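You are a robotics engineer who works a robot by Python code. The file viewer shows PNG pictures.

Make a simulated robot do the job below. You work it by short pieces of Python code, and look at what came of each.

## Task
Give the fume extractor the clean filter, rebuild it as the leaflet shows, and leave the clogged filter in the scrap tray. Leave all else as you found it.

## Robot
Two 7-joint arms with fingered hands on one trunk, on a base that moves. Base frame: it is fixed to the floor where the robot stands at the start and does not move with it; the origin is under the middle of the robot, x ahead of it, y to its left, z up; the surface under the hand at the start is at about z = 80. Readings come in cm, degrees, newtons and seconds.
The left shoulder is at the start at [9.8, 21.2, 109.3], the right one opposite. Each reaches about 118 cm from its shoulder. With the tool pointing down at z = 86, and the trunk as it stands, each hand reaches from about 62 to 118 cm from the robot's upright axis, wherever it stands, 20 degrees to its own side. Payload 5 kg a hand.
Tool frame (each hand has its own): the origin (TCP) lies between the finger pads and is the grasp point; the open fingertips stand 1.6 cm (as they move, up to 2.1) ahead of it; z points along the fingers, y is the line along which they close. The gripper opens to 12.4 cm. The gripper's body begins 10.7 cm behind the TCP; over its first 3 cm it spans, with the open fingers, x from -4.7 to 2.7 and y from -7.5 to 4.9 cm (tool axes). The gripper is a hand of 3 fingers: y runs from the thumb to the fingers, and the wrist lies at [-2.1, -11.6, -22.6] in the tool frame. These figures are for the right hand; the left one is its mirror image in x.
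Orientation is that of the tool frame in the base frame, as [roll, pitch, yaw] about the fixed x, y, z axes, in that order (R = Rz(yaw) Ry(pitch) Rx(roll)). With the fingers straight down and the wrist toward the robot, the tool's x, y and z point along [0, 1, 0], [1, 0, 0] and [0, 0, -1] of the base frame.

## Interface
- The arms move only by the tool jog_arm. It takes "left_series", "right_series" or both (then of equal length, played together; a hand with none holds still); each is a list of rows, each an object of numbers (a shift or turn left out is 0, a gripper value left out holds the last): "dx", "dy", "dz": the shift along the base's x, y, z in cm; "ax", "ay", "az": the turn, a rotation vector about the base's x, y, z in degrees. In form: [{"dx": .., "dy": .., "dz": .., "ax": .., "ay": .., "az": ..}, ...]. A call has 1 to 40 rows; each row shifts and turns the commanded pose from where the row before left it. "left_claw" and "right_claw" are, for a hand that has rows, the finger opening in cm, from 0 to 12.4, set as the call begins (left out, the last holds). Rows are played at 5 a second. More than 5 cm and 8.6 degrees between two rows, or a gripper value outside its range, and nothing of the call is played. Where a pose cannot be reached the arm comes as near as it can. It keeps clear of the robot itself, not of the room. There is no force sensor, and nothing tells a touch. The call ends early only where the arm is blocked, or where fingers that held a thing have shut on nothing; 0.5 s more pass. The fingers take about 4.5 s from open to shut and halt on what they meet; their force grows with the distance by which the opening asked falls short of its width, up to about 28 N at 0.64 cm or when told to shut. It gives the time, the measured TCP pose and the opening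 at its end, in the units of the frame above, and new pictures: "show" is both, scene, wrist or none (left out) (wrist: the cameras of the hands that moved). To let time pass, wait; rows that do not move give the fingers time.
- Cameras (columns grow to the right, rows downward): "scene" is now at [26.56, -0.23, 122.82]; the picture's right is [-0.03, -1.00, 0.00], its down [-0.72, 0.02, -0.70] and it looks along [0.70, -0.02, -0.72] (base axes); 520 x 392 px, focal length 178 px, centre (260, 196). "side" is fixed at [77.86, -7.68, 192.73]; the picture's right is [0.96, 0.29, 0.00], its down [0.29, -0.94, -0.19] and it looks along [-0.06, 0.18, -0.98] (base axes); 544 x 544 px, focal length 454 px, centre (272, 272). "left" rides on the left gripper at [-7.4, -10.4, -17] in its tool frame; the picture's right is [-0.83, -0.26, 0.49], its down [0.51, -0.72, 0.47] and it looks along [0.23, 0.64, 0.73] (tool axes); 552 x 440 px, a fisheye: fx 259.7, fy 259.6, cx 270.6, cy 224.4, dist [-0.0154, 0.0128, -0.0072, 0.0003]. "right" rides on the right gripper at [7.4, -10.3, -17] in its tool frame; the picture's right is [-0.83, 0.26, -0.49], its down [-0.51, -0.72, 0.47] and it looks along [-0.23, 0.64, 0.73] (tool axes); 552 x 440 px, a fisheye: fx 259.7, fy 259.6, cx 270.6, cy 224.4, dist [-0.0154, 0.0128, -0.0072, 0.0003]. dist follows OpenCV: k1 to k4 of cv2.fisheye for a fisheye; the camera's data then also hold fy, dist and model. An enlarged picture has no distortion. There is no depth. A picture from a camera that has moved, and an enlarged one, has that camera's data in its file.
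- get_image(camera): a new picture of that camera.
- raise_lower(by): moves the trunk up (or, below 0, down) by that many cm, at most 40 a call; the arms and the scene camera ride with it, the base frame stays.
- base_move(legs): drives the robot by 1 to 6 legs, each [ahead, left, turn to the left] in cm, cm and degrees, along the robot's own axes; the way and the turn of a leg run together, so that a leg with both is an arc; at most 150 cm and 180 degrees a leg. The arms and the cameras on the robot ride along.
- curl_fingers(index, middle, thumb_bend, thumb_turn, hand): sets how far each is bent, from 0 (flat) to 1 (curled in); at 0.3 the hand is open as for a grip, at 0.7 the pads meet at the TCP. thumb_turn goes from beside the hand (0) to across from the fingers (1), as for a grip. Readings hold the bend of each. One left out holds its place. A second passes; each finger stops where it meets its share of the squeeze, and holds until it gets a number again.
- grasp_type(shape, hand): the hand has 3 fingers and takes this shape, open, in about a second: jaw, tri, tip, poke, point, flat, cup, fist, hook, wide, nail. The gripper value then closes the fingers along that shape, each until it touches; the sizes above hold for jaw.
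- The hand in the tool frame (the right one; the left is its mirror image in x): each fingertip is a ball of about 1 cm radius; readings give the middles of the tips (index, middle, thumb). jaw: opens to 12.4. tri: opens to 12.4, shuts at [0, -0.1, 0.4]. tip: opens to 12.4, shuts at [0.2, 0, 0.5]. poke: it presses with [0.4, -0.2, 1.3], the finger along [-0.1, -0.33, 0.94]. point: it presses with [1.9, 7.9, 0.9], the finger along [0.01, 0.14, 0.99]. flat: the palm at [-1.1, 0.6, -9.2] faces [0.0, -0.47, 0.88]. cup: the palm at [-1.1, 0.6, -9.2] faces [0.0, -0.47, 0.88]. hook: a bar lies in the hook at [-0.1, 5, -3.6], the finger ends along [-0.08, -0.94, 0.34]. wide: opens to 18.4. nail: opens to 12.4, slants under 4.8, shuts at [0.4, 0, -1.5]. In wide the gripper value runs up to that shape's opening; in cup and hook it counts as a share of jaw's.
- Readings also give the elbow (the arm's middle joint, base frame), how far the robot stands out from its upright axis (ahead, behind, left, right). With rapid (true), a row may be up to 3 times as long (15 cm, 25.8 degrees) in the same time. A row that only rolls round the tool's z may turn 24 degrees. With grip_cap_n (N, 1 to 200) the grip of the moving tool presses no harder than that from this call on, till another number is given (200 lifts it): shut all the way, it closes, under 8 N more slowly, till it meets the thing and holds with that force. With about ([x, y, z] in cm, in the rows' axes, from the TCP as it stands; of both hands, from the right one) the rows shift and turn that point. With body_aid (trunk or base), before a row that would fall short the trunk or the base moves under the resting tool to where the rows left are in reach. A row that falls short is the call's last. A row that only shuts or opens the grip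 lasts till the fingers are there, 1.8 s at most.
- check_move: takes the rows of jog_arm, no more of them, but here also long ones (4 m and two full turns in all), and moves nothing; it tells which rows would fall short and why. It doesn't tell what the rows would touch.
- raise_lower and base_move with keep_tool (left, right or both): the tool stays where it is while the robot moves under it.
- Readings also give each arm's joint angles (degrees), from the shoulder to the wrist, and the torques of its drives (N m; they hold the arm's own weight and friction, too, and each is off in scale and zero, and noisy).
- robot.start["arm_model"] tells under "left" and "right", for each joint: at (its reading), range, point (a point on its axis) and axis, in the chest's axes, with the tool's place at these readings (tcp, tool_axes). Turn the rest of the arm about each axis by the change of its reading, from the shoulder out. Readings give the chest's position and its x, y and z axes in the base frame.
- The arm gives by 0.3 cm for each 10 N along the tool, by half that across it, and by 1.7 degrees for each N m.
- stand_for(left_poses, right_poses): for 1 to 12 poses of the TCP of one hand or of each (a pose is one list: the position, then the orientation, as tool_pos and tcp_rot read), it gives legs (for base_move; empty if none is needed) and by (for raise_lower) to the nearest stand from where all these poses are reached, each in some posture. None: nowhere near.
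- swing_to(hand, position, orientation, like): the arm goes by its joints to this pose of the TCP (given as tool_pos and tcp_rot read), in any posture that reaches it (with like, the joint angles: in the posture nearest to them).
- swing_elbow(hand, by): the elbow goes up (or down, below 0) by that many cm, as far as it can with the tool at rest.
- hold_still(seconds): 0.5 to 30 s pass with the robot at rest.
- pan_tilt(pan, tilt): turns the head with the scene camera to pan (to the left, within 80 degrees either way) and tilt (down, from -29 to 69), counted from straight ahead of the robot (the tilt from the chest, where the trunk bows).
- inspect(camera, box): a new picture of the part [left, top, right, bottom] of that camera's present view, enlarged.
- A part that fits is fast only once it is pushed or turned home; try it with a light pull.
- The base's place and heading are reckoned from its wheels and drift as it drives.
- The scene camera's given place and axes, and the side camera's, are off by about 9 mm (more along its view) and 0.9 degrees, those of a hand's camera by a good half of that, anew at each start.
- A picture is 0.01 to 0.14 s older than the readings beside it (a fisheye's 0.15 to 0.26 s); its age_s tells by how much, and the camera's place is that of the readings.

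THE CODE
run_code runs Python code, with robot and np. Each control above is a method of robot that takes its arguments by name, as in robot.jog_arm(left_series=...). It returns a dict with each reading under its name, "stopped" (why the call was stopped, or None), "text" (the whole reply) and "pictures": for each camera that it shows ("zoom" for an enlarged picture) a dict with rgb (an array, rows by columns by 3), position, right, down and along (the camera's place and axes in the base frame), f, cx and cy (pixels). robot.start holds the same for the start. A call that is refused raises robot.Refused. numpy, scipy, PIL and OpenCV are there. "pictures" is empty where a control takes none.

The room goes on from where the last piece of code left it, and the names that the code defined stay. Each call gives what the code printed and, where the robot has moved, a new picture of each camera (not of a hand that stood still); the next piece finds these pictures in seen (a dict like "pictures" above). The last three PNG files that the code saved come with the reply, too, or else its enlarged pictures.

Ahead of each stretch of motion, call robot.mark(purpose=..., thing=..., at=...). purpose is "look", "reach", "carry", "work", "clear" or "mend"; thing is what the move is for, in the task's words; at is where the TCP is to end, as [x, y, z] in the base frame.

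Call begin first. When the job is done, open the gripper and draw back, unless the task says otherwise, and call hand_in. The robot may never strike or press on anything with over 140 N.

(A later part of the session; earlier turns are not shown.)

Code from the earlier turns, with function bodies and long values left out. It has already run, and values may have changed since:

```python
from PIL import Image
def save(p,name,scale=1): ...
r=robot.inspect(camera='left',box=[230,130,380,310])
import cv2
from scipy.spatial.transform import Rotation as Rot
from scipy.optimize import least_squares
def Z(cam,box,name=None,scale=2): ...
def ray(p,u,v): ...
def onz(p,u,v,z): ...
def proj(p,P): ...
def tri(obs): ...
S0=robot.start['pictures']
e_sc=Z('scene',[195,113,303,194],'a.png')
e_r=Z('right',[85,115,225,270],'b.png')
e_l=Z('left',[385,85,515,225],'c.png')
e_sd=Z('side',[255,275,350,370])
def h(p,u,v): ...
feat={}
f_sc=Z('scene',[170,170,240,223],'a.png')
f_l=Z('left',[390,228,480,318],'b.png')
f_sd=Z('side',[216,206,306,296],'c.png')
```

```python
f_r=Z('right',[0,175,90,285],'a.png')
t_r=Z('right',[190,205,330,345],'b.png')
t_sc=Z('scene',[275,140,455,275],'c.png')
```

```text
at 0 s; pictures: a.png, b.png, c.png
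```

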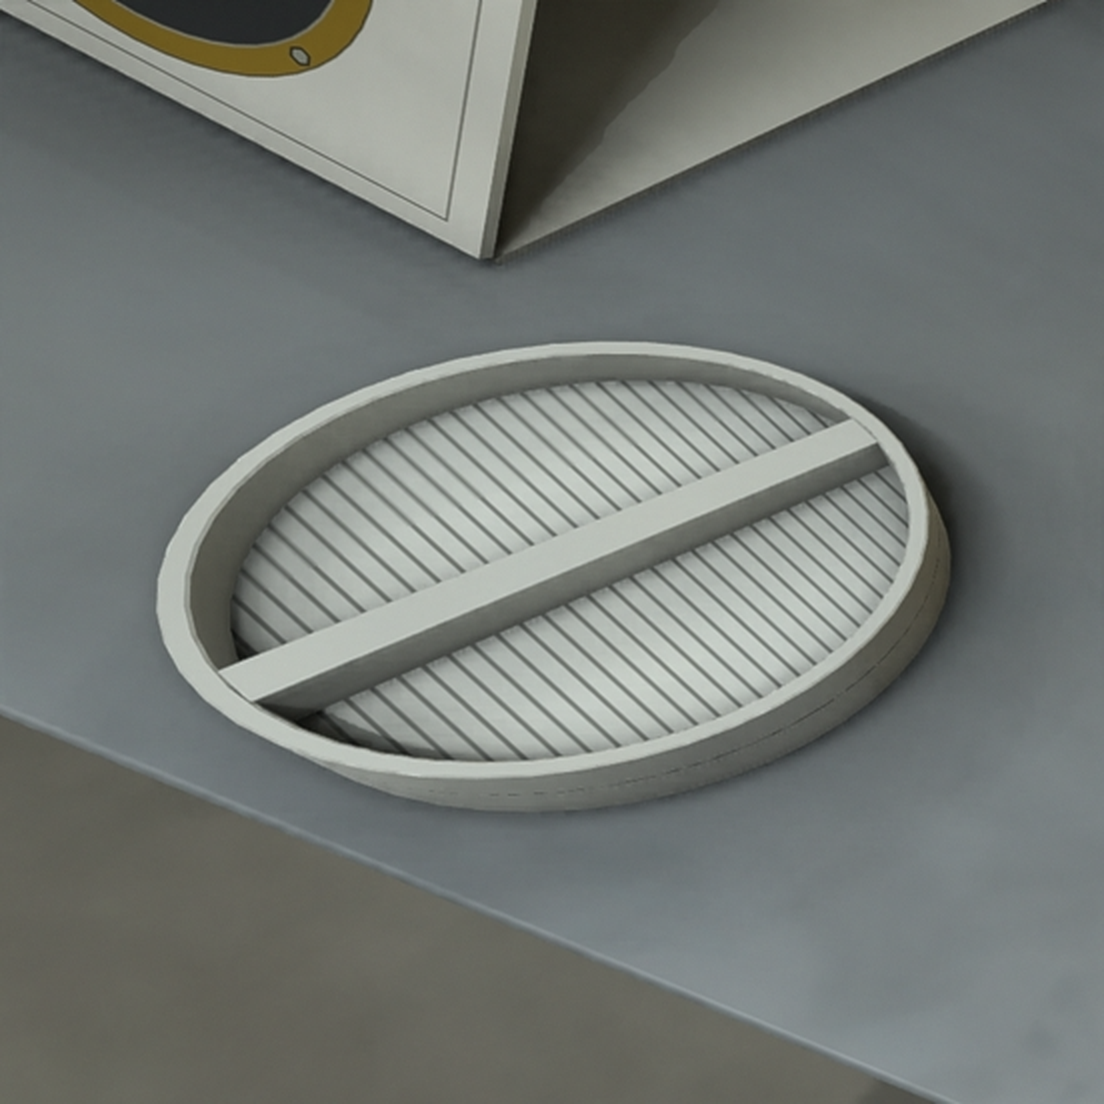

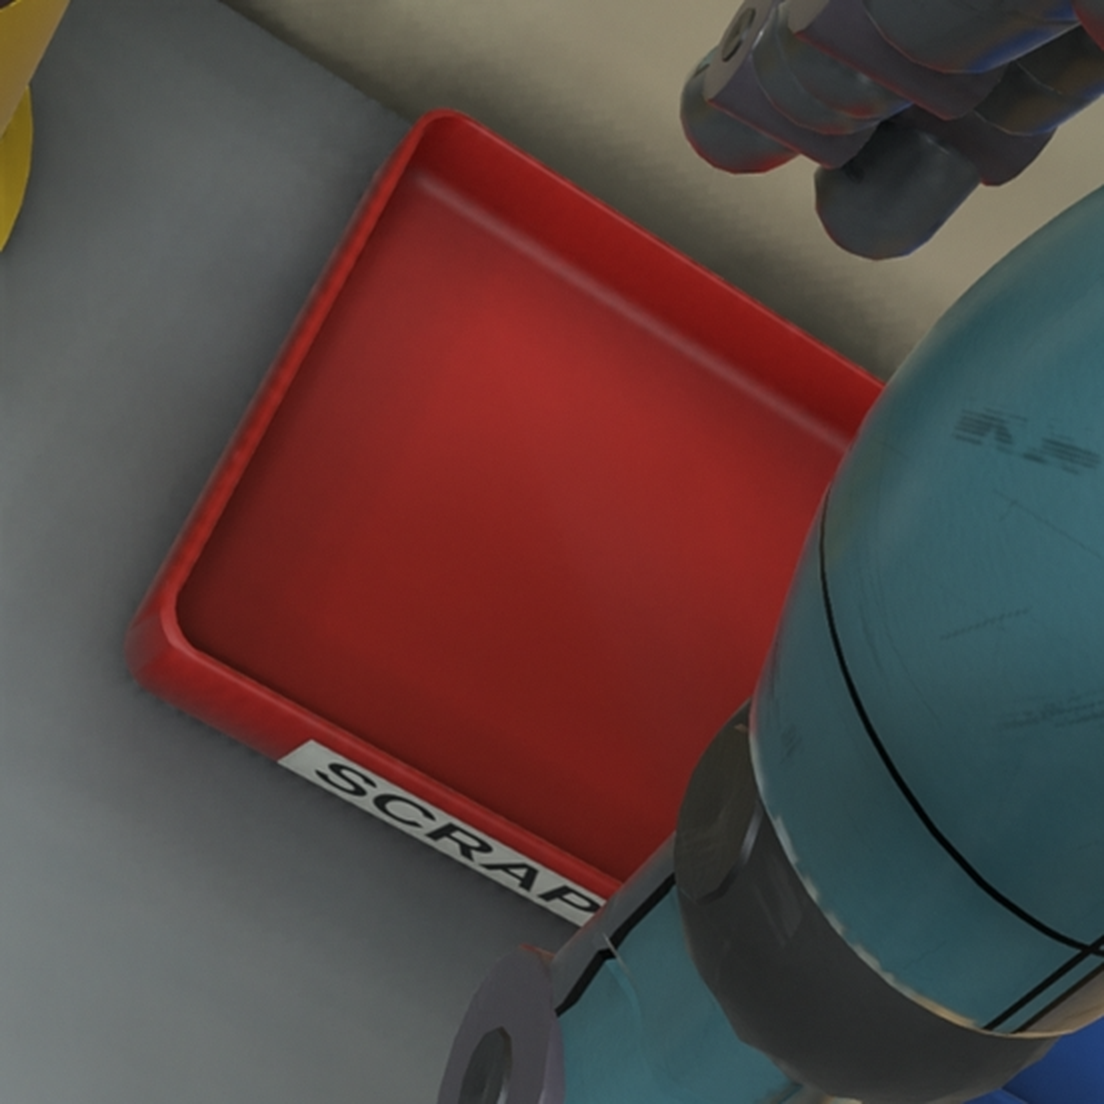

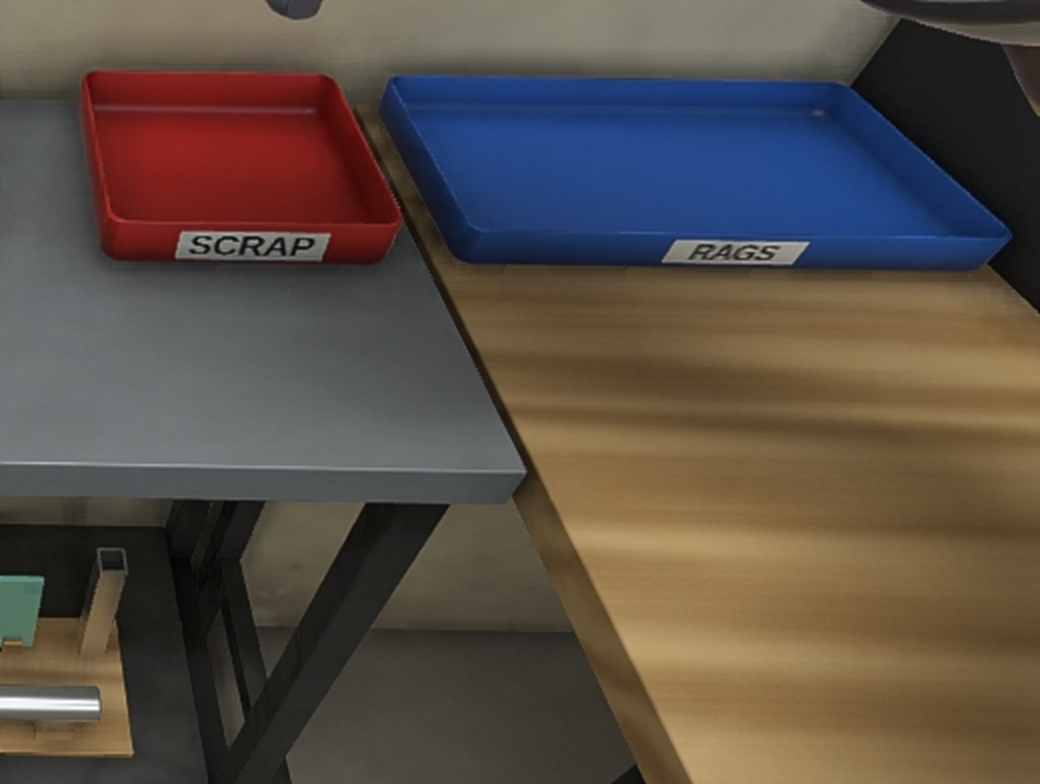

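```python
for p in (e_sc,f_sc,t_sc): p['cam']='scene'
for p in (e_r,f_r,t_r): p['cam']='right'
for p in (e_l,f_l): p['cam']='left'
for p in (e_sd,f_sd): p['cam']='side'
feat['barFarL']=[h(f_sc,627,182),h(f_l,316,237),h(f_sd,789,674),h(f_r,853,419)]
feat['barFarR']=[h(f_sc,664,191),h(f_l,367,227),h(f_sd,762,712),h(f_r,881,440)]
feat['barNearL']=[h(f_sc,366,543),h(f_l,548,781),h(f_sd,329,369),h(f_r,218,670)]
feat['barNearR']=[h(f_sc,411,552),h(f_l,612,775),h(f_sd,302,407),h(f_r,252,702)]
feat['leafIn']=[h(f_sc,150,227),h(f_sd,975,185),h(f_r,447,219)]
feat['leafOut']=[h(f_sc,191,257),h(f_sd,946,226),h(f_r,480,257)]
feat['scrapTL']=[h(t_sc,180,231),h(t_r,311,740),h(e_l,1064,584)]
feat['scrapBL']=[h(t_sc,175,259),h(t_r,278,762),h(e_l,1026,631)]
feat['foot']=[h(e_sc,22,428),h(e_r,109,145)]
def corr(p,c):
    # c: 6 params in camera frame (dpos, rotvec deg)
    q=dict(p); M=np.stack([p['right'],p['down'],p['along']],1)
    M2=M@Rot.from_rotvec(np.radians(c[3:])).as_matrix()
    q['position']=np.array(p['position'])+M@c[:3]; q['right'],q['down'],q['along']=M2.T
    return q
cams=['scene','side','left','right']
def BA(feat,known=[],verbose=True):
    names=list(feat)
    X0=np.array([tri(feat[n])[0] for n in names])
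    def res(x):
        C={c:x[6*i:6*i+6] for i,c in enumerate(cams)}; X=x[24:].reshape(-1,3); out=[]
        for n,P in zip(names,X):
            for p,u,v in feat[n]:
                q=corr(p,C[p['cam']]); out+=list((proj(q,P)[0]-[u,v])/1.0)
        for P,(p,u,v),s in known:
            q=corr(p,C[p['cam']]); out+=list((proj(q,P)[0]-[u,v])/s)
        for c in cams:
            s=1 if c in('scene','side') else .55
            out+=list(C[c][:3]/(np.array([.45,.45,.7])*s))+list(C[c][3:]/(.55*s))
        return np.array(out)
    r=least_squares(res,np.r_[np.zeros(24),X0.ravel()],loss='soft_l1',f_scale=2)
    C={c:r.x[6*i:6*i+6] for i,c in enumerate(cams)}; X=dict(zip(names,r.x[24:].reshape(-1,3)))
    if verbose:
        cov=np.linalg.inv(r.jac.T@r.jac); sd=np.sqrt(np.diag(cov))
        for c in cams: print(c,C[c])
        for i,n in enumerate(names): print(n,X[n],sd[24+3*i:27+3*i])
        print(r.fun[:-24])
    return C,X
C,X=BA(feat)
def Rm(rpy): return Rot.from_euler('xyz',rpy,degrees=True).as_matrix()
def tips(st,hand):
    return np.array(st[hand+'_tool_pos'])+np.array(st[hand+'_fingertips'])@Rm(st[hand+'_tcp_rot']).T
print(proj(t_r,tips(robot.start,'right'))*2, proj(corr(t_r,C['right']),tips(robot.start,'right'))*2)
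```

```text
scene [-0.18  0.57 -0.91 -0.07 -0.07 -0.63]
side [-0.63  0.23 -0.05 -0.15 -0.21 -0.07]
left [ 0.03 -0.2   0.72  0.03  0.07  0.11]
right [-0.03 -0.15 -0.25  0.01 -0.23 -0.23]
boltFR [75.74 -3.42 79.97] [0.35 0.25 0.52]
boltFL [76.2   8.77 79.9 ] [0.35 0.24 0.52]
spout [81.    2.48 99.29] [0.34 0.21 0.37]
labTR [75.05 -1.49 91.38] [0.34 0.22 0.44]
labTL [75.27  6.84 91.39] [0.33 0.21 0.42]
barFarL [72.09 15.4  82.13] [0.33 0.23 0.5 ]
barFarR [71.82 14.47 82.11] [0.33 0.23 0.5 ]
barNearL [61.04 18.81 82.14] [0.29 0.23 0.49]
barNearR [60.75 17.86 82.15] [0.29 0.23 0.49]
leafIn [72.69 27.18 80.28] [0.34 0.28 0.53]
leafOut [72.34 26.32 79.64] [0.34 0.28 0.54]
scrapTL [ 73.33 -17.49  82.  ] [0.35 0.31 0.52]
scrapBL [ 73.29 -17.53  79.82] [0.35 0.32 0.54]
foot [91.7  25.65 79.33] [0.51 0.35 0.61]
[-0.29 -0.57  0.12  0.58  0.37  0.49  0.44 -0.06 -0.22 -0.34  0.14  0.22 -0.03  0.28 -0.13 -0.08  0.26 -0.   -0.68 -0.04 -0.51  0.08  0.05  0.02 -0.02 -0.03
  0.15  0.47  0.04 -0.5   0.28  0.11 -0.14  0.22  0.   -0.09 -0.17  0.11  0.07 -0.35  0.52 -0.15 -0.41 -0.38  0.31  0.38 -1.28  0.89  0.14 -0.04 -0.02 -0.02
  0.02 -0.2   0.01  0.1  -0.45  0.47  0.32 -0.32 -0.12 -0.03  0.14 -0.49  0.14 -0.02 -0.05 -0.24  0.09  0.01 -0.13 -0.18  0.07 -0.   -0.    0.34  0.46  0.26
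  0.01 -0.59  0.36  0.52 -0.07 -0.32  0.03  0.19 -0.11  0.01  0.07  0.06 -0.01 -0.05]
[[ 741.04   67.85]
 [ 881.05  155.46]
 [ 468.22 1217.67]] [[ 749.8    80.21]
 [ 888.21  167.24]
 [ 477.03 1217.57]]
at 0 s; pictures: none, as the robot has not moved
```

```python
from PIL import ImageDraw
def ZC(cam,box):
    p=Z(cam,box); p['cam']=cam; return p
def cc(p): return corr(p,C[p['cam']])
def overlay(p,name,balls=[],curves=[],scale=2,ret=False):
    q=cc(p); im=Image.fromarray(p['rgb'].astype(np.uint8)); im=im.resize((im.width*scale,im.height*scale),Image.LANCZOS); d=ImageDraw.Draw(im)
    for P,r in balls:
        v=P-q['position']; v/=np.linalg.norm(v); a=np.cross(v,[0.3,0.2,1]); a/=np.linalg.norm(a); b=np.cross(v,a)
        t=np.linspace(0,2*np.pi,40)[:,None]; pts=proj(q,P+r*(a*np.cos(t)+b*np.sin(t)))*scale
        d.line([tuple(x) for x in pts],fill=(0,255,0))
    for cv in curves:
        d.line([tuple(x) for x in proj(q,cv)*scale],fill=(255,0,255))
    if ret: return im
    im.save(name)
def circ(c,r,n=90):
    t=np.linspace(0,2*np.pi,n); return np.array(c)+r*np.stack([np.cos(t),np.sin(t),0*t],1)
def montage(ims,name):
    W=sum(i.width for i in ims);H=max(i.height for i in ims);m=Image.new('RGB',(W,H));x=0
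    for i in ims: m.paste(i,(x,0));x+=i.width
    m.save(name)
st=robot.start
bl=[(P,1.0) for hd in('left','right') for P in tips(st,hd)]
h1=ZC('scene',[280,85,367,150]);h2=ZC('scene',[50,75,137,140]);h3=ZC('side',[200,350,290,440]);h4=ZC('side',[235,85,335,185])
h5=ZC('right',[225,190,345,390]);h6=ZC('left',[200,180,330,400])
montage([overlay(h1,'',bl,ret=True),overlay(h2,'',bl,ret=True)],'a.png')
montage([overlay(h3,'',bl,ret=True),overlay(h4,'',bl,ret=True)],'b.png')
montage([overlay(h5,'',bl,ret=True),overlay(h6,'',bl,ret=True)],'c.png')
```

```text
at 0 s; pictures: none, as the robot has not moved
```

```python
import os
print([(f,os.path.getsize(f),Image.open(f).size) for f in os.listdir('.') if f.endswith('.png')][:20])
montage([overlay(h1,'',bl,scale=1,ret=True),overlay(h2,'',bl,scale=1,ret=True)],'a.png')
montage([overlay(h3,'',bl,scale=1,ret=True),overlay(h4,'',bl,scale=1,ret=True)],'b.png')
montage([overlay(h5,'',bl,scale=1,ret=True),overlay(h6,'',bl,scale=1,ret=True)],'c.png')
```

```text
[('a.png', 1196788, (2080, 784)), ('c.png', 1833584, (2208, 1104)), ('b.png', 1670839, (2176, 1088))]
at 0 s; pictures: a.png, b.png, c.png
```

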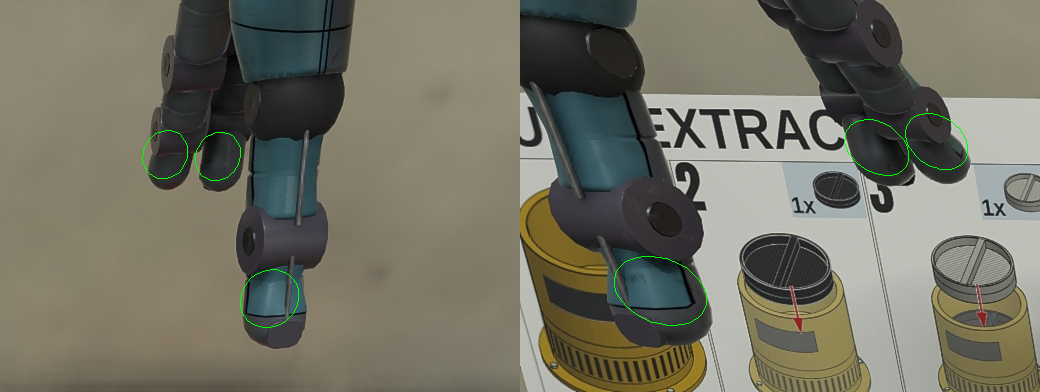

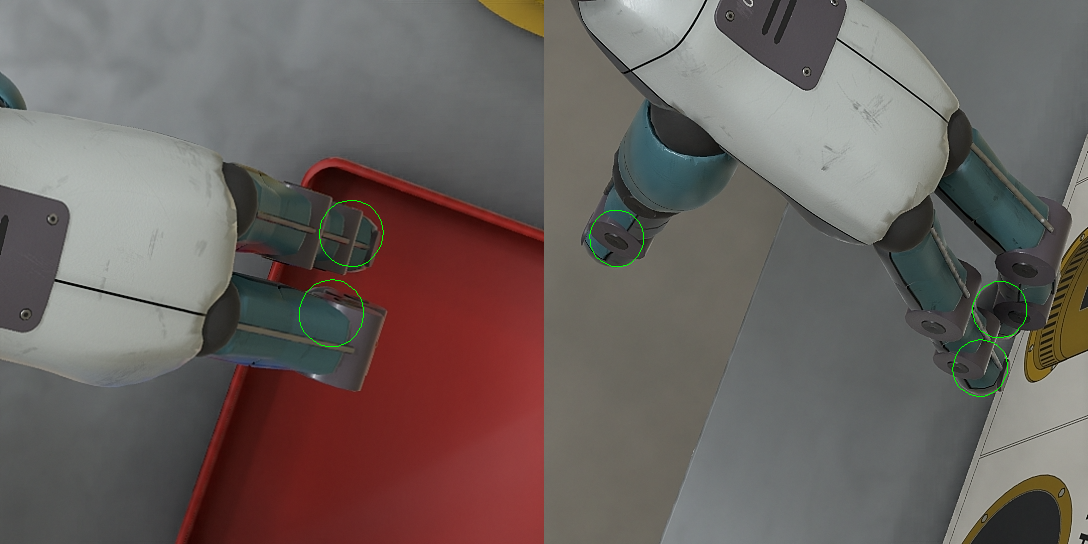

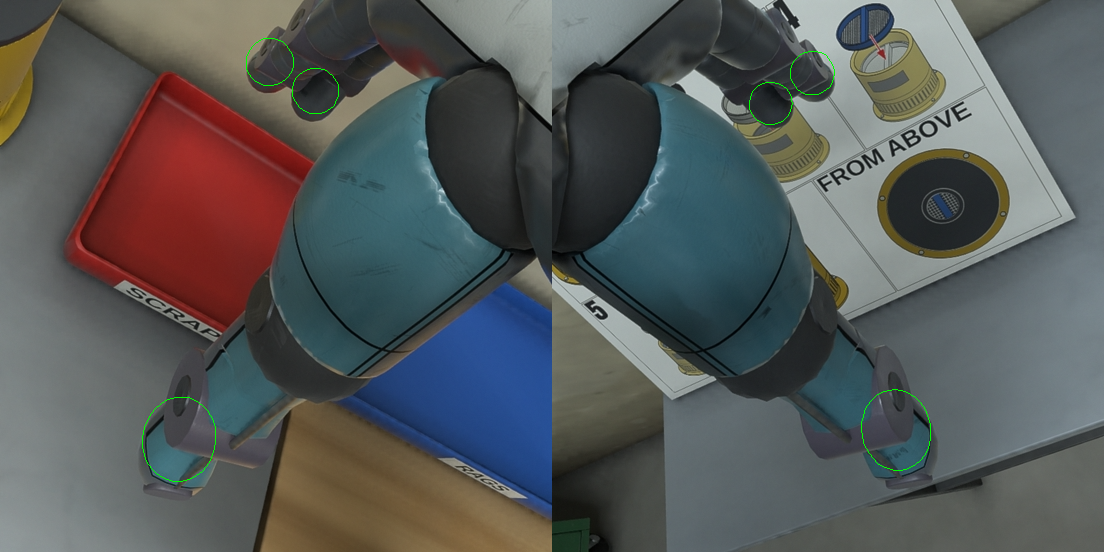

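```python
def fitcirc(obs,c0,r0,fix=None):
    # obs list of (p,u,v) in native px; fix: dict idx->val
    fix=fix or {}
    free=[i for i in range(4) if i not in fix]
    x0=np.r_[c0,r0].astype(float)
    for i,v in fix.items(): x0[i]=v
    def res(y):
        x=x0.copy(); x[free]=y
        return [np.linalg.norm(onz(cc(p),u,v,x[2])[:2]-x[:2])-x[3] for p,u,v in obs]
    r=least_squares(res,x0[free]); x=x0.copy(); x[free]=r.x
    return x,round(float(np.abs(r.fun).max()),2)
def H(p,pts): return [h(p,*x) for x in pts]
print('lid top',fitcirc(H(e_sd,[(560,107),(949,500),(570,875),(181,480),(242,277),(880,716)])+H(e_r,[(269,390),(500,202),(977,515),(700,709),(330,270)])+H(e_sc,[(309,240),(731,236),(520,340),(400,157)])+H(e_l,[(131,600),(664,520),(330,715)]),[81,2.5,94],8))
print('spout lip',fitcirc(H(e_sd,[(580,310),(733,460),(585,611),(432,460)])+H(e_r,[(650,182),(834,320),(735,388),(548,255)])+H(e_sc,[(515,53),(432,90),(598,88),(515,124)]),[81,2.5,99],3))
print('spout base',fitcirc(H(e_r,[(547,425),(600,495),(690,521),(765,495)])+H(e_sc,[(453,238),(520,263),(587,236)])+H(e_l,[(283,580),(340,605),(440,570)]),[81,2.5,94],3))
print('housing top',fitcirc(H(e_r,[(330,565),(500,681),(700,725),(880,680)])+H(e_sc,[(350,317),(520,358),(700,307)])+H(e_l,[(180,693),(330,725),(560,662)]),[81,2.5,94],8))
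print('filter top',fitcirc(H(f_sd,[(545,251),(844,540),(545,834),(245,540)])+H(f_l,[(420,206),(872,550),(560,804),(104,460)])+H(f_sc,[(575,167),(229,415),(460,573),(814,335)])+H(f_r,[(610,341),(157,600),(450,778),(929,520)]),[66,16,82],6))
print('filter inner',fitcirc(H(f_sd,[(545,270),(823,540),(545,814),(265,540)]),[66,16,82],6,{2:82.13}))
print('filter floor',fitcirc(H(f_sc,[(540,223),(400,270),(300,355),(740,262)])+H(f_r,[(620,380),(400,430),(265,525)])+H(f_l,[(450,248),(650,310),(790,440)]),[66,16,81],6))
print('filter bottom',fitcirc(H(f_sc,[(500,661),(340,622),(700,598),(820,470)])+H(f_r,[(520,811),(750,768),(920,648)]),[66,16,79],6,{0:66.43,1:16.63}))
print('flange',fitcirc(H(e_sd,[(129,550),(530,950),(250,840)])+H(e_sc,[(323,585),(744,585),(535,707)])+H(e_r,[(249,750),(884,800),(570,1014)])+H(e_l,[(113,845),(340,959),(575,810)]),[81,2.5,80],9))
zt=79.2
for n,o in dict(edge1=h(f_sc,0,709),edge2=h(f_sc,1040,724),corner=h(t_sc,526,470),back=h(e_sc,100,414),back2=h(e_sc,850,425),backsd=h(e_sd,920,1080)).items(): print(n,onz(cc(o[0]),o[1],o[2],zt))
for uv in [(83,72),(330,75),(403,222),(108,219)]: print('tray',onz(cc(t_sc),uv[0]/2,uv[1]/2,82.7))
```

```text
lid top (array([81.06,  2.48, 94.3 ,  7.24]), 0.07)
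spout lip (array([81.04,  2.46, 99.26,  2.7 ]), 0.07)
spout base (array([81.13,  2.46, 94.33,  2.38]), 0.05)
housing top (array([81.15,  2.45, 93.65,  7.26]), 0.08)
filter top (array([66.42, 16.63, 82.14,  6.21]), 0.02)
filter inner (array([66.41, 16.63, 82.13,  5.79]), 0.01)
filter floor (array([66.41, 16.63, 80.85,  5.77]), 0.04)
filter bottom (array([66.43, 16.63, 79.43,  6.25]), 0.08)
flange (array([81.13,  2.47, 79.71,  8.54]), 0.06)
edge1 [59.14 26.63 79.2 ]
edge2 [58.5   5.17 79.2 ]
corner [ 57.28 -33.05  79.2 ]
back [93.01 22.46 79.2 ]
back2 [ 91.9  -11.62  79.2 ]
backsd [92.43 -5.83 79.2 ]
tray [ 90.15 -13.62  82.7 ]
tray [ 89.64 -31.38  82.7 ]
tray [ 73.28 -30.93  82.7 ]
tray [ 73.73 -12.97  82.7 ]
at 0 s; pictures: none, as the robot has not moved
```

```python
def row(d,a=(0,0,0)): return dict(dx=float(d[0]),dy=float(d[1]),dz=float(d[2]),ax=float(a[0]),ay=float(a[1]),az=float(a[2]))
def chk(hand,poses,s=None):
    s=s or st; P=np.array(s[hand+'_tool_pos']);R=Rm(s[hand+'_tcp_rot']);rows=[]
    for p,yaw in poses:
        R2=Rm([180,0,yaw]); rows.append(row(np.array(p)-P,np.degrees(Rot.from_matrix(R2@R.T).as_rotvec())));P=np.array(p);R=R2
    r=robot.check_move(**{hand+'_series':rows}); print(r['text']); return r
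r=chk('left',[([81.1,2.5,105],45),([81.1,2.5,97],45),([81.1,2.5,104],45),([66,36,106],45)])
print(r.keys())
r=chk('right',[([81.1,2.5,102],178),([81.1,2.5,88],178),([81.1,2.5,100],178),([66,-6.5,99],178),([66,-6.5,81],178),([66,-6.5,99],178),([81.7,-22,99],178),([81.7,-22,82],178),([81.7,-22,99],178),([66.4,16.6,99],163),([66.4,16.6,82],163)])
lf_sc=ZC('scene',[30,82,200,200]); lf_sd=ZC('side',[280,25,440,245])
print(tri([(cc(lf_sc),437,44),(cc(lf_sd),301,456)]), tri([(cc(lf_sc),22,40),(cc(lf_sd),440,20)]))
```

```text
every row is in reach
left fingertips at the last pose, as now bent (base frame): [[70.4, 30.4, 105.6], [72.1, 32.1, 105.5], [60.9, 41.1, 105.8]]
dict_keys(['stopped', 'text', 'every row is in reach', 'left fingertips at the last pose, as now bent (base frame)', 'pictures'])
every row is in reach
right fingertips at the last pose, as now bent (base frame): [[67.6, 23.7, 81.6], [70.1, 23.0, 81.5], [64.3, 9.7, 81.8]]
(array([ 87.41,  25.77, 106.02]), [0.10912977263645074, 0.10912977263645465]) (array([ 88.89,  68.09, 105.89]), [0.10297491406619373, 0.10297491406619397])
at 0 s; pictures: scene, side, 029_zoom.png, 030_zoom.png
```

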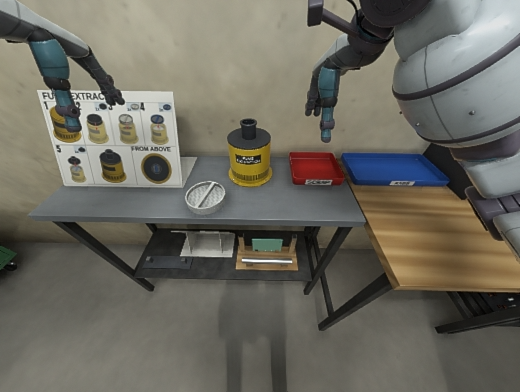

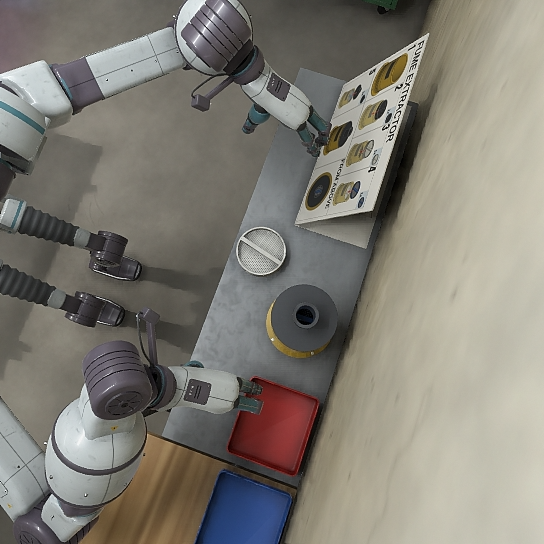

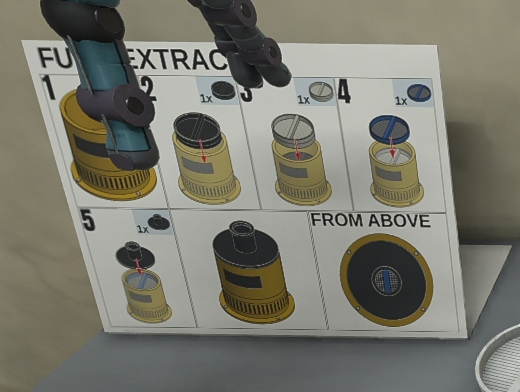

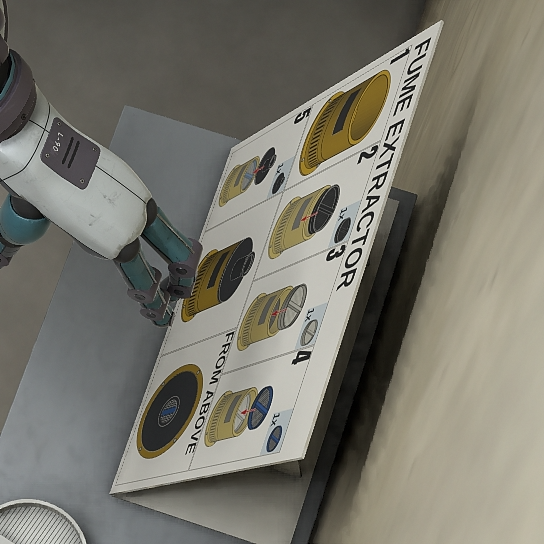

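```python
from scipy.spatial.transform import Slerp
st=robot.start
cmd={hd:[np.array(st[hd+'_tool_pos'],float),Rm(st[hd+'_tcp_rot'])] for hd in('left','right')}
hist=[]
def smooth_path(pts,rad):
    pts=[np.array(p,float) for p in pts]; out=[pts[0]]
    for i in range(1,len(pts)-1):
        a,b,c=pts[i-1],pts[i],pts[i+1]; la,lc=np.linalg.norm(b-a),np.linalg.norm(c-b)
        ri=rad[i-1] if hasattr(rad,'__len__') else rad
        ra=min(ri,la*(1 if i==1 else .5)); rc=min(ri,lc*(1 if i==len(pts)-2 else .5))
        p0=b+(a-b)/la*ra; p2=b+(c-b)/lc*rc
        for t in np.linspace(0,1,16): out.append((1-t)**2*p0+2*t*(1-t)*b+t*t*p2)
    out.append(pts[-1]); out=np.array(out)
    s=np.r_[0,np.cumsum(np.linalg.norm(np.diff(out,axis=0),axis=1)+1e-9)]
    return out,s
def plan(hand,way,yaw=None,R=None,v=3.0,rad=4,n=None,turn=(0,1)):
    P0,R0=cmd[hand]; R1=R if R is not None else (R0 if yaw is None else Rm([180,0,yaw]))
    path,s=smooth_path([P0]+list(way),rad); L=s[-1]
    rv=Rot.from_matrix(R1@R0.T).as_rotvec(); ang=np.degrees(np.linalg.norm(rv))
    N=n or max(2,int(np.ceil(L*1.5/v)))
    while True:
        t=np.linspace(0,1,N+1); u=t*t*(3-2*t)
        P=np.stack([np.interp(u*L,s,path[:,k]) for k in range(3)],1)
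        w=np.clip((u-turn[0])/(turn[1]-turn[0]),0,1)
        if np.diff(w).max()*ang<=8 or n: break
        N+=1
    rows=[row(P[i+1]-P[i],np.degrees(rv)*(w[i+1]-w[i])) for i in range(N)]
    return rows,[P[-1],R1]
def show(r,hands):
    print('t',r['time'],'stopped',r['stopped'],'chest',r['chest position'])
    for hd in hands:
        print(hd,'pos',r[hd+'_tool_pos'],'cmd',cmd[hd][0],'rot',r[hd+'_tcp_rot'],'w',r[hd+'_width'],'bend',r[hd+'_bend'])
        print('   tips',r[hd+'_fingertips'],'\n   q',r[hd+'_joint angles'],'tau',r[hd+'_joint torques'],'elbow',r[hd+'_elbow'])
def play(plans,claws={},**kw):
    global st
    N=max(len(p[0]) for p in plans.values()); a={}
    for hd,(rows,end) in plans.items():
        a[hd+'_series']=rows+[row([0,0,0])]*(N-len(rows))
        if claws.get(hd) is not None: a[hd+'_claw']=claws[hd]
    r=robot.jog_arm(**a,**kw)
    for hd,(rows,end) in plans.items():
        cmd[hd]=end if not r['stopped'] else [np.array(r[hd+'_tool_pos'],float),Rm(r[hd+'_tcp_rot'])]
    st=r; hist.append({k:v for k,v in r.items() if k!='pictures'}); show(r,plans.keys())
    if r['stopped']: print(r['text'])
    return r
def go(hand,way,claw=None,cap=None,**kw):
    k={} if cap is None else dict(grip_cap_n=cap)
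    return play({hand:plan(hand,way,**kw)},{hand:claw},**k)
def grip(hand,claw,cap=None,n=1):
    k={} if cap is None else dict(grip_cap_n=cap)
    return play({hand:([row([0,0,0])]*n,cmd[hand])},{hand:claw},**k)
E=np.array([81.08,2.47])
Rl=Rm([180,0,45]); tgt=np.r_[E,97.0]-0.2*Rl[:,0]
robot.mark(purpose='reach',thing="fume extractor's lid",at=tgt.tolist())
r=go('left',[[tgt[0],tgt[1],106],tgt],yaw=45,claw=8.2,v=3.5,rad=4,turn=(0,.8))
print(r['text'])
```

```text
t 4.2 stopped None chest [8.11, 0.08, 110.26]
left pos [81.04, 2.44, 97.0] cmd [80.94  2.33 97.  ] rot [-179.9, 0.3, 44.9] w 8.32 bend [0.44, 0.44, 0.43, 0.99]
   tips [[-0.8, 5.03, 0.59], [1.54, 5.06, 0.41], [0.02, -5.23, 0.45]] 
   q [104.6, 28.1, -46.2, 97.6, 65.7, -87.6, 9.8] tau [41.01, 1.17, 14.53, 7.28, 0.09, 0.98, 0.44] elbow [51.12, 41.47, 96.01]
time: 4.2
left_tool_pos: [81.04, 2.44, 97.0]
left_tcp_rot: [-179.9, 0.3, 44.9]
left_width: 8.32
left_shape: jaw
left_bend: [0.44, 0.44, 0.43, 0.99]
left_fingertips: [[-0.8, 5.03, 0.59], [1.54, 5.06, 0.41], [0.02, -5.23, 0.45]]
left_joint angles: [104.6, 28.1, -46.2, 97.6, 65.7, -87.6, 9.8]
left_joint torques: [41.01, 1.17, 14.53, 7.28, 0.09, 0.98, 0.44]
left_elbow: [51.12, 41.47, 96.01]
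right_tool_pos: [69.07, -14.91, 104.88]
right_tcp_rot: [-180.0, -0.1, 90.0]
right_width: 12.39
right_shape: jaw
right_bend: [0.3, 0.3, 0.3, 0.97]
right_fingertips: [[0.86, 7.05, 0.43], [-1.63, 7.19, 0.55], [0.01, -7.21, 0.21]]
right_joint angles: [105.9, 38.3, -39.1, 121.6, 55.6, -115.2, 55.6]
right_joint torques: [34.88, 5.67, 12.84, 0.91, -0.72, 0.76, -0.02]
right_elbow: [47.28, -49.17, 98.48]
left joints allow a turn about the tool's z of: [170.0, -180.0]
trunk travel left (down, up): [-28.2, 28.2]
robot x, y, heading: [-0.02, 0.11, -0.1]
stands out: [89.2, 29.6, 50.9, 58.3]
chest position: [8.11, 0.08, 110.26]
chest axes: [[0.8104, 0.0, -0.5859], [0.0, 1.0, -0.0001], [0.5859, 0.0, 0.8104]]
head pan, tilt: [-1.5, 45.7]
at 4 s; pictures: scene, left, side
```

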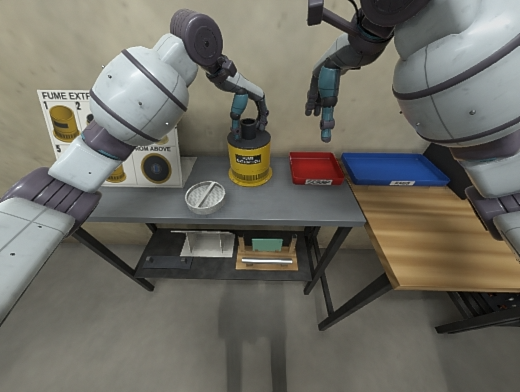

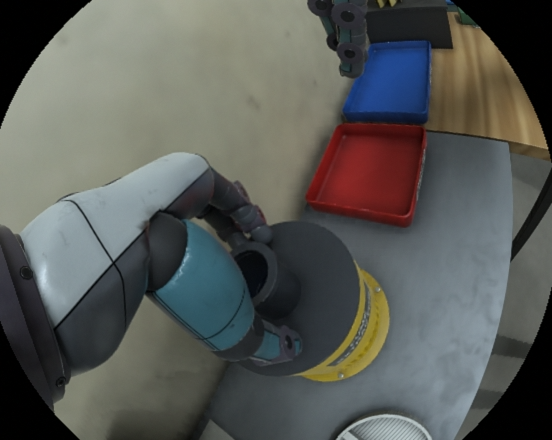

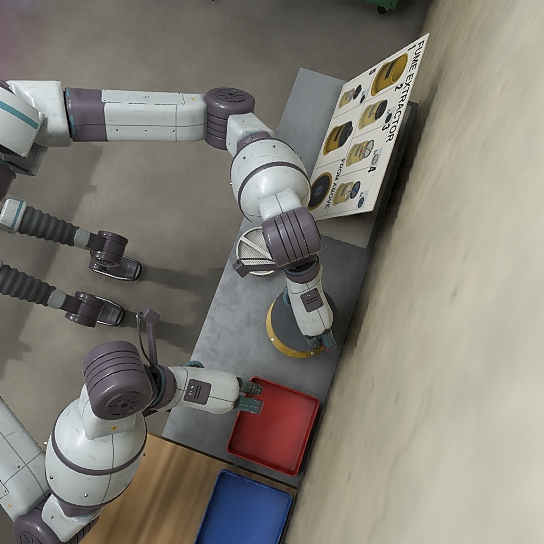

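```python
g_l=ZC('left',[200,190,410,400]); g_r=ZC('right',[85,85,245,270])
bl=[(P,1.0) for P in tips(st,'left')]
cv=[circ([81.06,2.47,94.3],7.24),circ([81.04,2.46,99.26],2.7),circ([81.13,2.47,79.71],8.54)]
overlay(g_l,'a.png',bl+[(X['boltFR'],.3),(X['boltFL'],.3)],cv); overlay(g_r,'b.png',bl,cv)
```

```text
at 4 s; pictures: a.png, b.png
```

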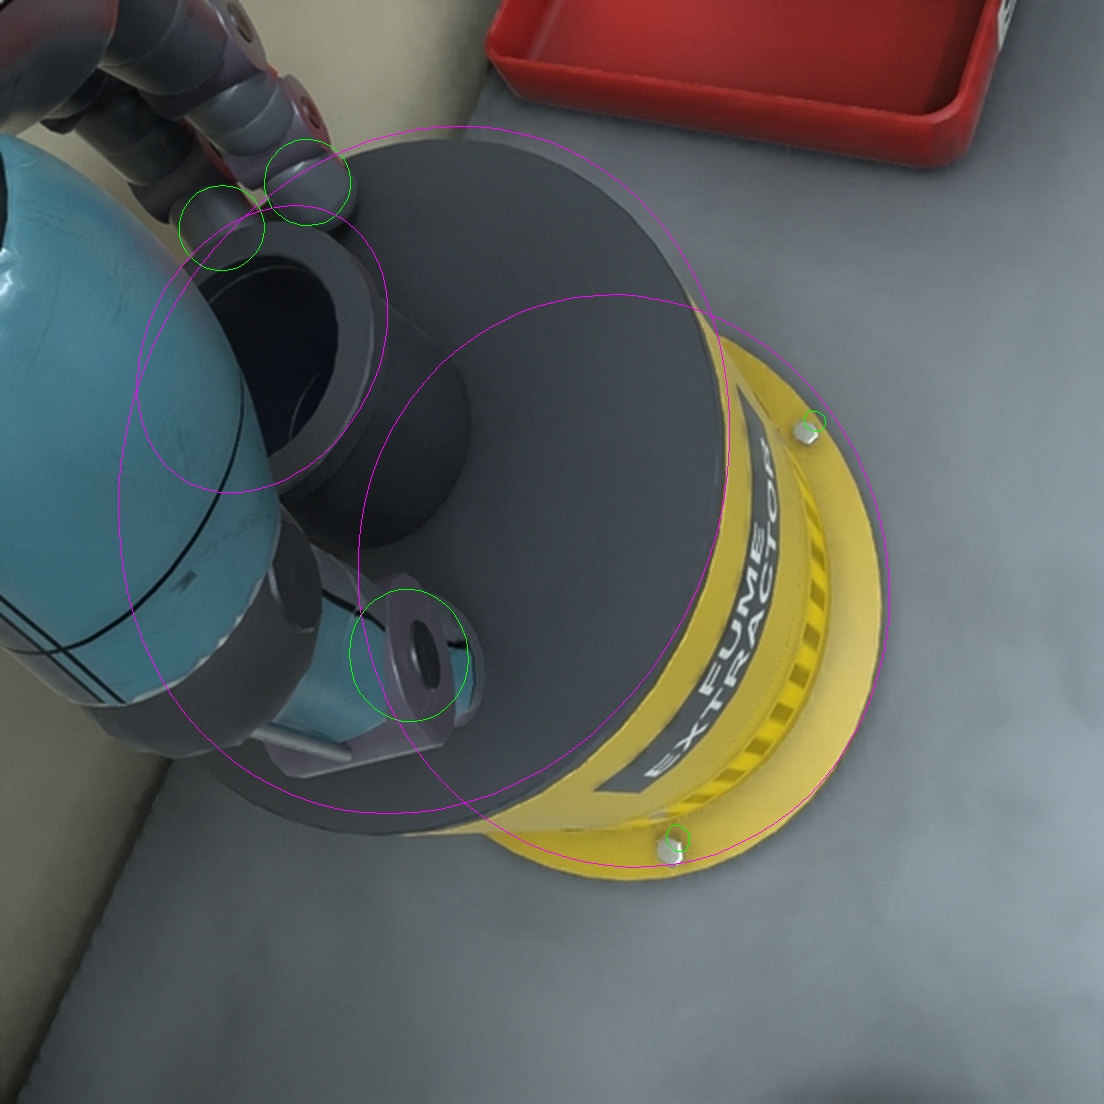

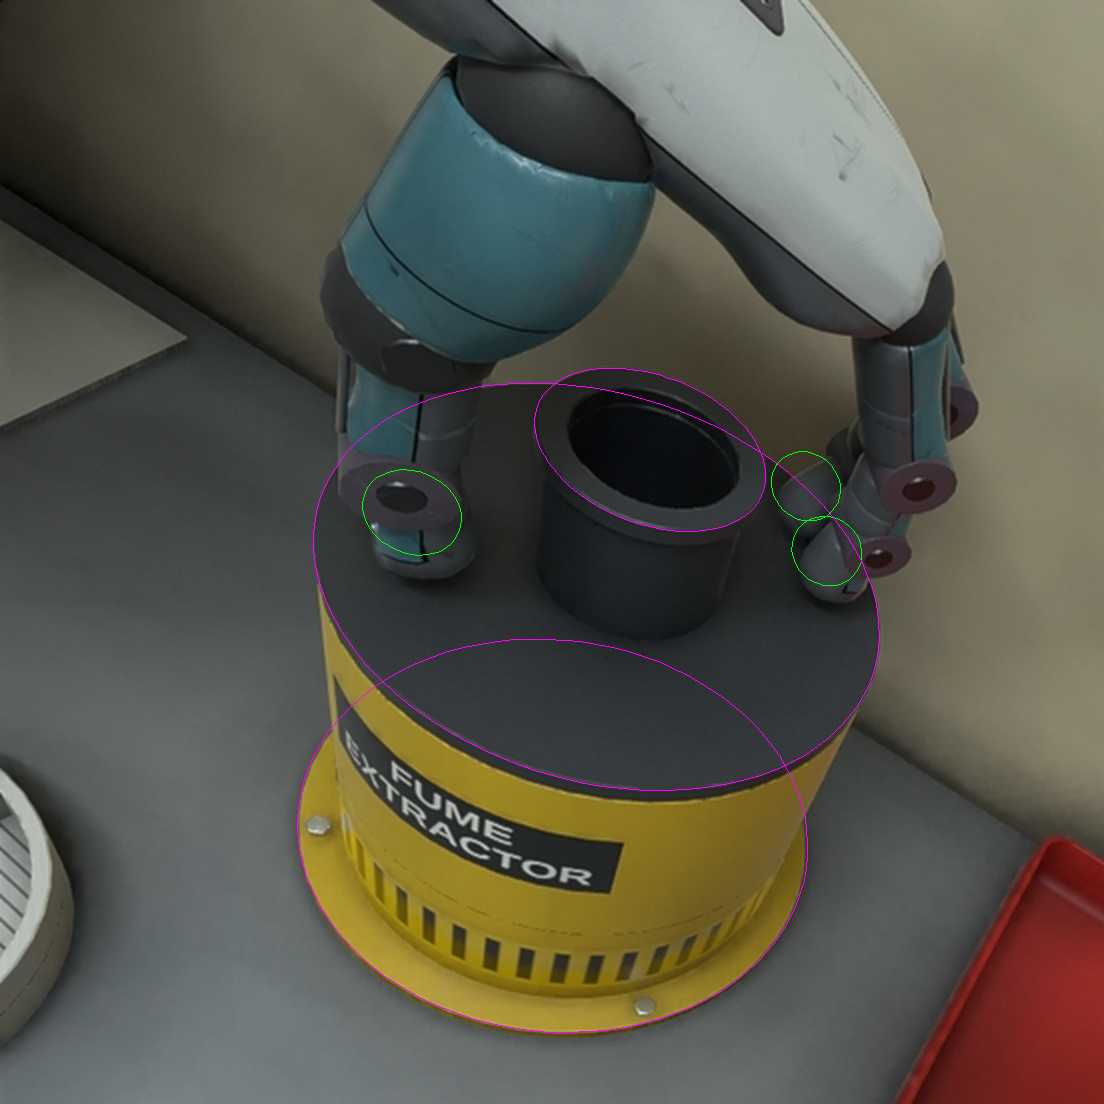

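```python
feat['boltFR'].append(h(g_l,806,432)); feat['boltFL'].append(h(g_l,670,850)); feat['labTL'].append(h(g_l,594,790)); feat['labTR'].append(h(g_l,737,384)); feat['scrapBL'].append(h(g_l,999,50))
feat['labBL']=[h(g_l,643,792),h(e_sc,396,474),h(e_l,348,821),h(e_r,299,655)]
C,X=BA(feat)
def fit_all():
    global G
    G={}
    G['lid']=fitcirc(H(e_sd,[(560,107),(949,500),(570,875),(181,480),(242,277),(880,716)])+H(e_r,[(269,390),(500,202),(977,515),(700,709),(330,270)])+H(e_sc,[(309,240),(731,236),(520,340),(400,157)])+H(e_l,[(131,600),(664,520),(330,715)]),[81,2.5,94],8)
    G['lip']=fitcirc(H(e_sd,[(580,310),(733,460),(585,611),(432,460)])+H(e_r,[(650,182),(834,320),(735,388),(548,255)])+H(e_sc,[(515,53),(432,90),(598,88),(515,124)]),[81,2.5,99],3)
    G['ftop']=fitcirc(H(f_sd,[(545,251),(844,540),(545,834),(245,540)])+H(f_l,[(420,206),(872,550),(560,804),(104,460)])+H(f_sc,[(575,167),(229,415),(460,573),(814,335)])+H(f_r,[(610,341),(157,600),(450,778),(929,520)]),[66,16,82],6)
    G['ffloor']=fitcirc(H(f_sc,[(540,223),(400,270),(300,355),(740,262)])+H(f_r,[(620,380),(400,430),(265,525)])+H(f_l,[(450,248),(650,310),(790,440)]),[66,16,81],6)
    x=G['ftop'][0]
    G['fbot']=fitcirc(H(f_sc,[(500,661),(340,622),(700,598),(820,470)])+H(f_r,[(520,811),(750,768),(920,648)]),[66,16,79],6,{0:x[0],1:x[1],3:x[3]})
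    G['flange']=fitcirc(H(e_sd,[(129,550),(530,950),(250,840)])+H(e_sc,[(323,585),(744,585),(535,707)])+H(e_r,[(249,750),(884,800),(570,1014)])+H(e_l,[(113,845),(340,959),(575,810)]),[81,2.5,80],9)
    for k,v in G.items(): print(k,v)
fit_all()
cv=[circ(G[k][0][:3],G[k][0][3]) for k in('lid','lip','flange')]
overlay(g_l,'a.png',bl+[(X['boltFR'],.3),(X['boltFL'],.3)],cv); overlay(g_r,'b.png',bl,cv)
g_sc=ZC('scene',[205,80,295,148]); overlay(g_sc,'c.png',bl,cv)
```

```text
scene [-0.24  0.43 -0.47  0.07 -0.09 -0.61]
side [-0.51  0.18  0.2  -0.21 -0.09 -0.14]
left [ 0.01 -0.52  1.04 -0.03  0.05  0.15]
right [-0.1  -0.34 -0.04  0.17 -0.11 -0.19]
boltFR [76.11 -3.34 80.01] [0.25 0.15 0.45]
boltFL [76.56  8.8  79.96] [0.26 0.15 0.45]
spout [81.31  2.55 99.29] [0.27 0.15 0.35]
labTR [75.29 -1.42 91.46] [0.24 0.14 0.38]
labTL [75.59  6.89 91.42] [0.25 0.14 0.39]
barFarL [72.45 15.41 82.18] [0.24 0.15 0.43]
barFarR [72.18 14.49 82.16] [0.23 0.15 0.43]
barNearL [61.43 18.81 82.17] [0.18 0.14 0.43]
barNearR [61.14 17.86 82.18] [0.18 0.13 0.43]
leafIn [73.05 27.16 80.35] [0.26 0.2  0.47]
leafOut [72.7 26.3 79.7] [0.25 0.2  0.47]
scrapTL [ 73.71 -17.39  82.  ] [0.24 0.2  0.45]
scrapBL [ 73.68 -17.44  79.83] [0.24 0.2  0.46]
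foot [92.03 25.65 79.43] [0.44 0.3  0.55]
labBL [75.53  6.87 88.24] [0.25 0.14 0.41]
[-0.32 -0.55  0.09  0.56  0.02  0.31  0.56 -0.15  0.5  -0.31 -0.16 -0.39  0.25  0.4  -0.11  0.06 -0.03  0.23 -0.46 -0.18  0.39  0.14 -0.57 -0.04 -0.47  0.04
  0.05 -0.21 -0.7   0.68 -0.62 -0.45 -0.08  0.39 -0.06 -0.4   0.48  0.33 -0.16 -0.18 -0.17  0.16 -0.11 -0.12 -0.28  0.12  0.12 -0.24  0.5  -0.2  -0.53 -0.41
  0.2   0.39 -1.22  1.    0.21 -0.16 -0.07  0.11  0.   -0.22  0.05  0.14 -0.38  0.34  0.27 -0.18 -0.15 -0.07  0.18 -0.45  0.11 -0.05  0.01 -0.16  0.02  0.08
 -0.15 -0.21  0.14  0.07 -0.07  0.42  0.57  0.34 -0.07 -0.56  0.31  0.37  0.11 -0.28  0.24  0.08 -0.36 -0.32  0.54  0.37 -0.04 -0.04  0.01  0.03  0.23  0.1
  0.4   1.26  0.78  0.54  0.32 -2.31]
lid (array([81.38,  2.55, 94.31,  7.23]), 0.06)
lip (array([81.35,  2.53, 99.26,  2.7 ]), 0.06)
ftop (array([66.8 , 16.64, 82.17,  6.19]), 0.03)
ffloor (array([66.79, 16.64, 80.9 ,  5.75]), 0.04)
fbot (array([66.8 , 16.64, 79.41,  6.19]), 0.09)
flange (array([81.47,  2.53, 79.75,  8.52]), 0.06)
at 4 s; pictures: a.png, b.png, c.png
```

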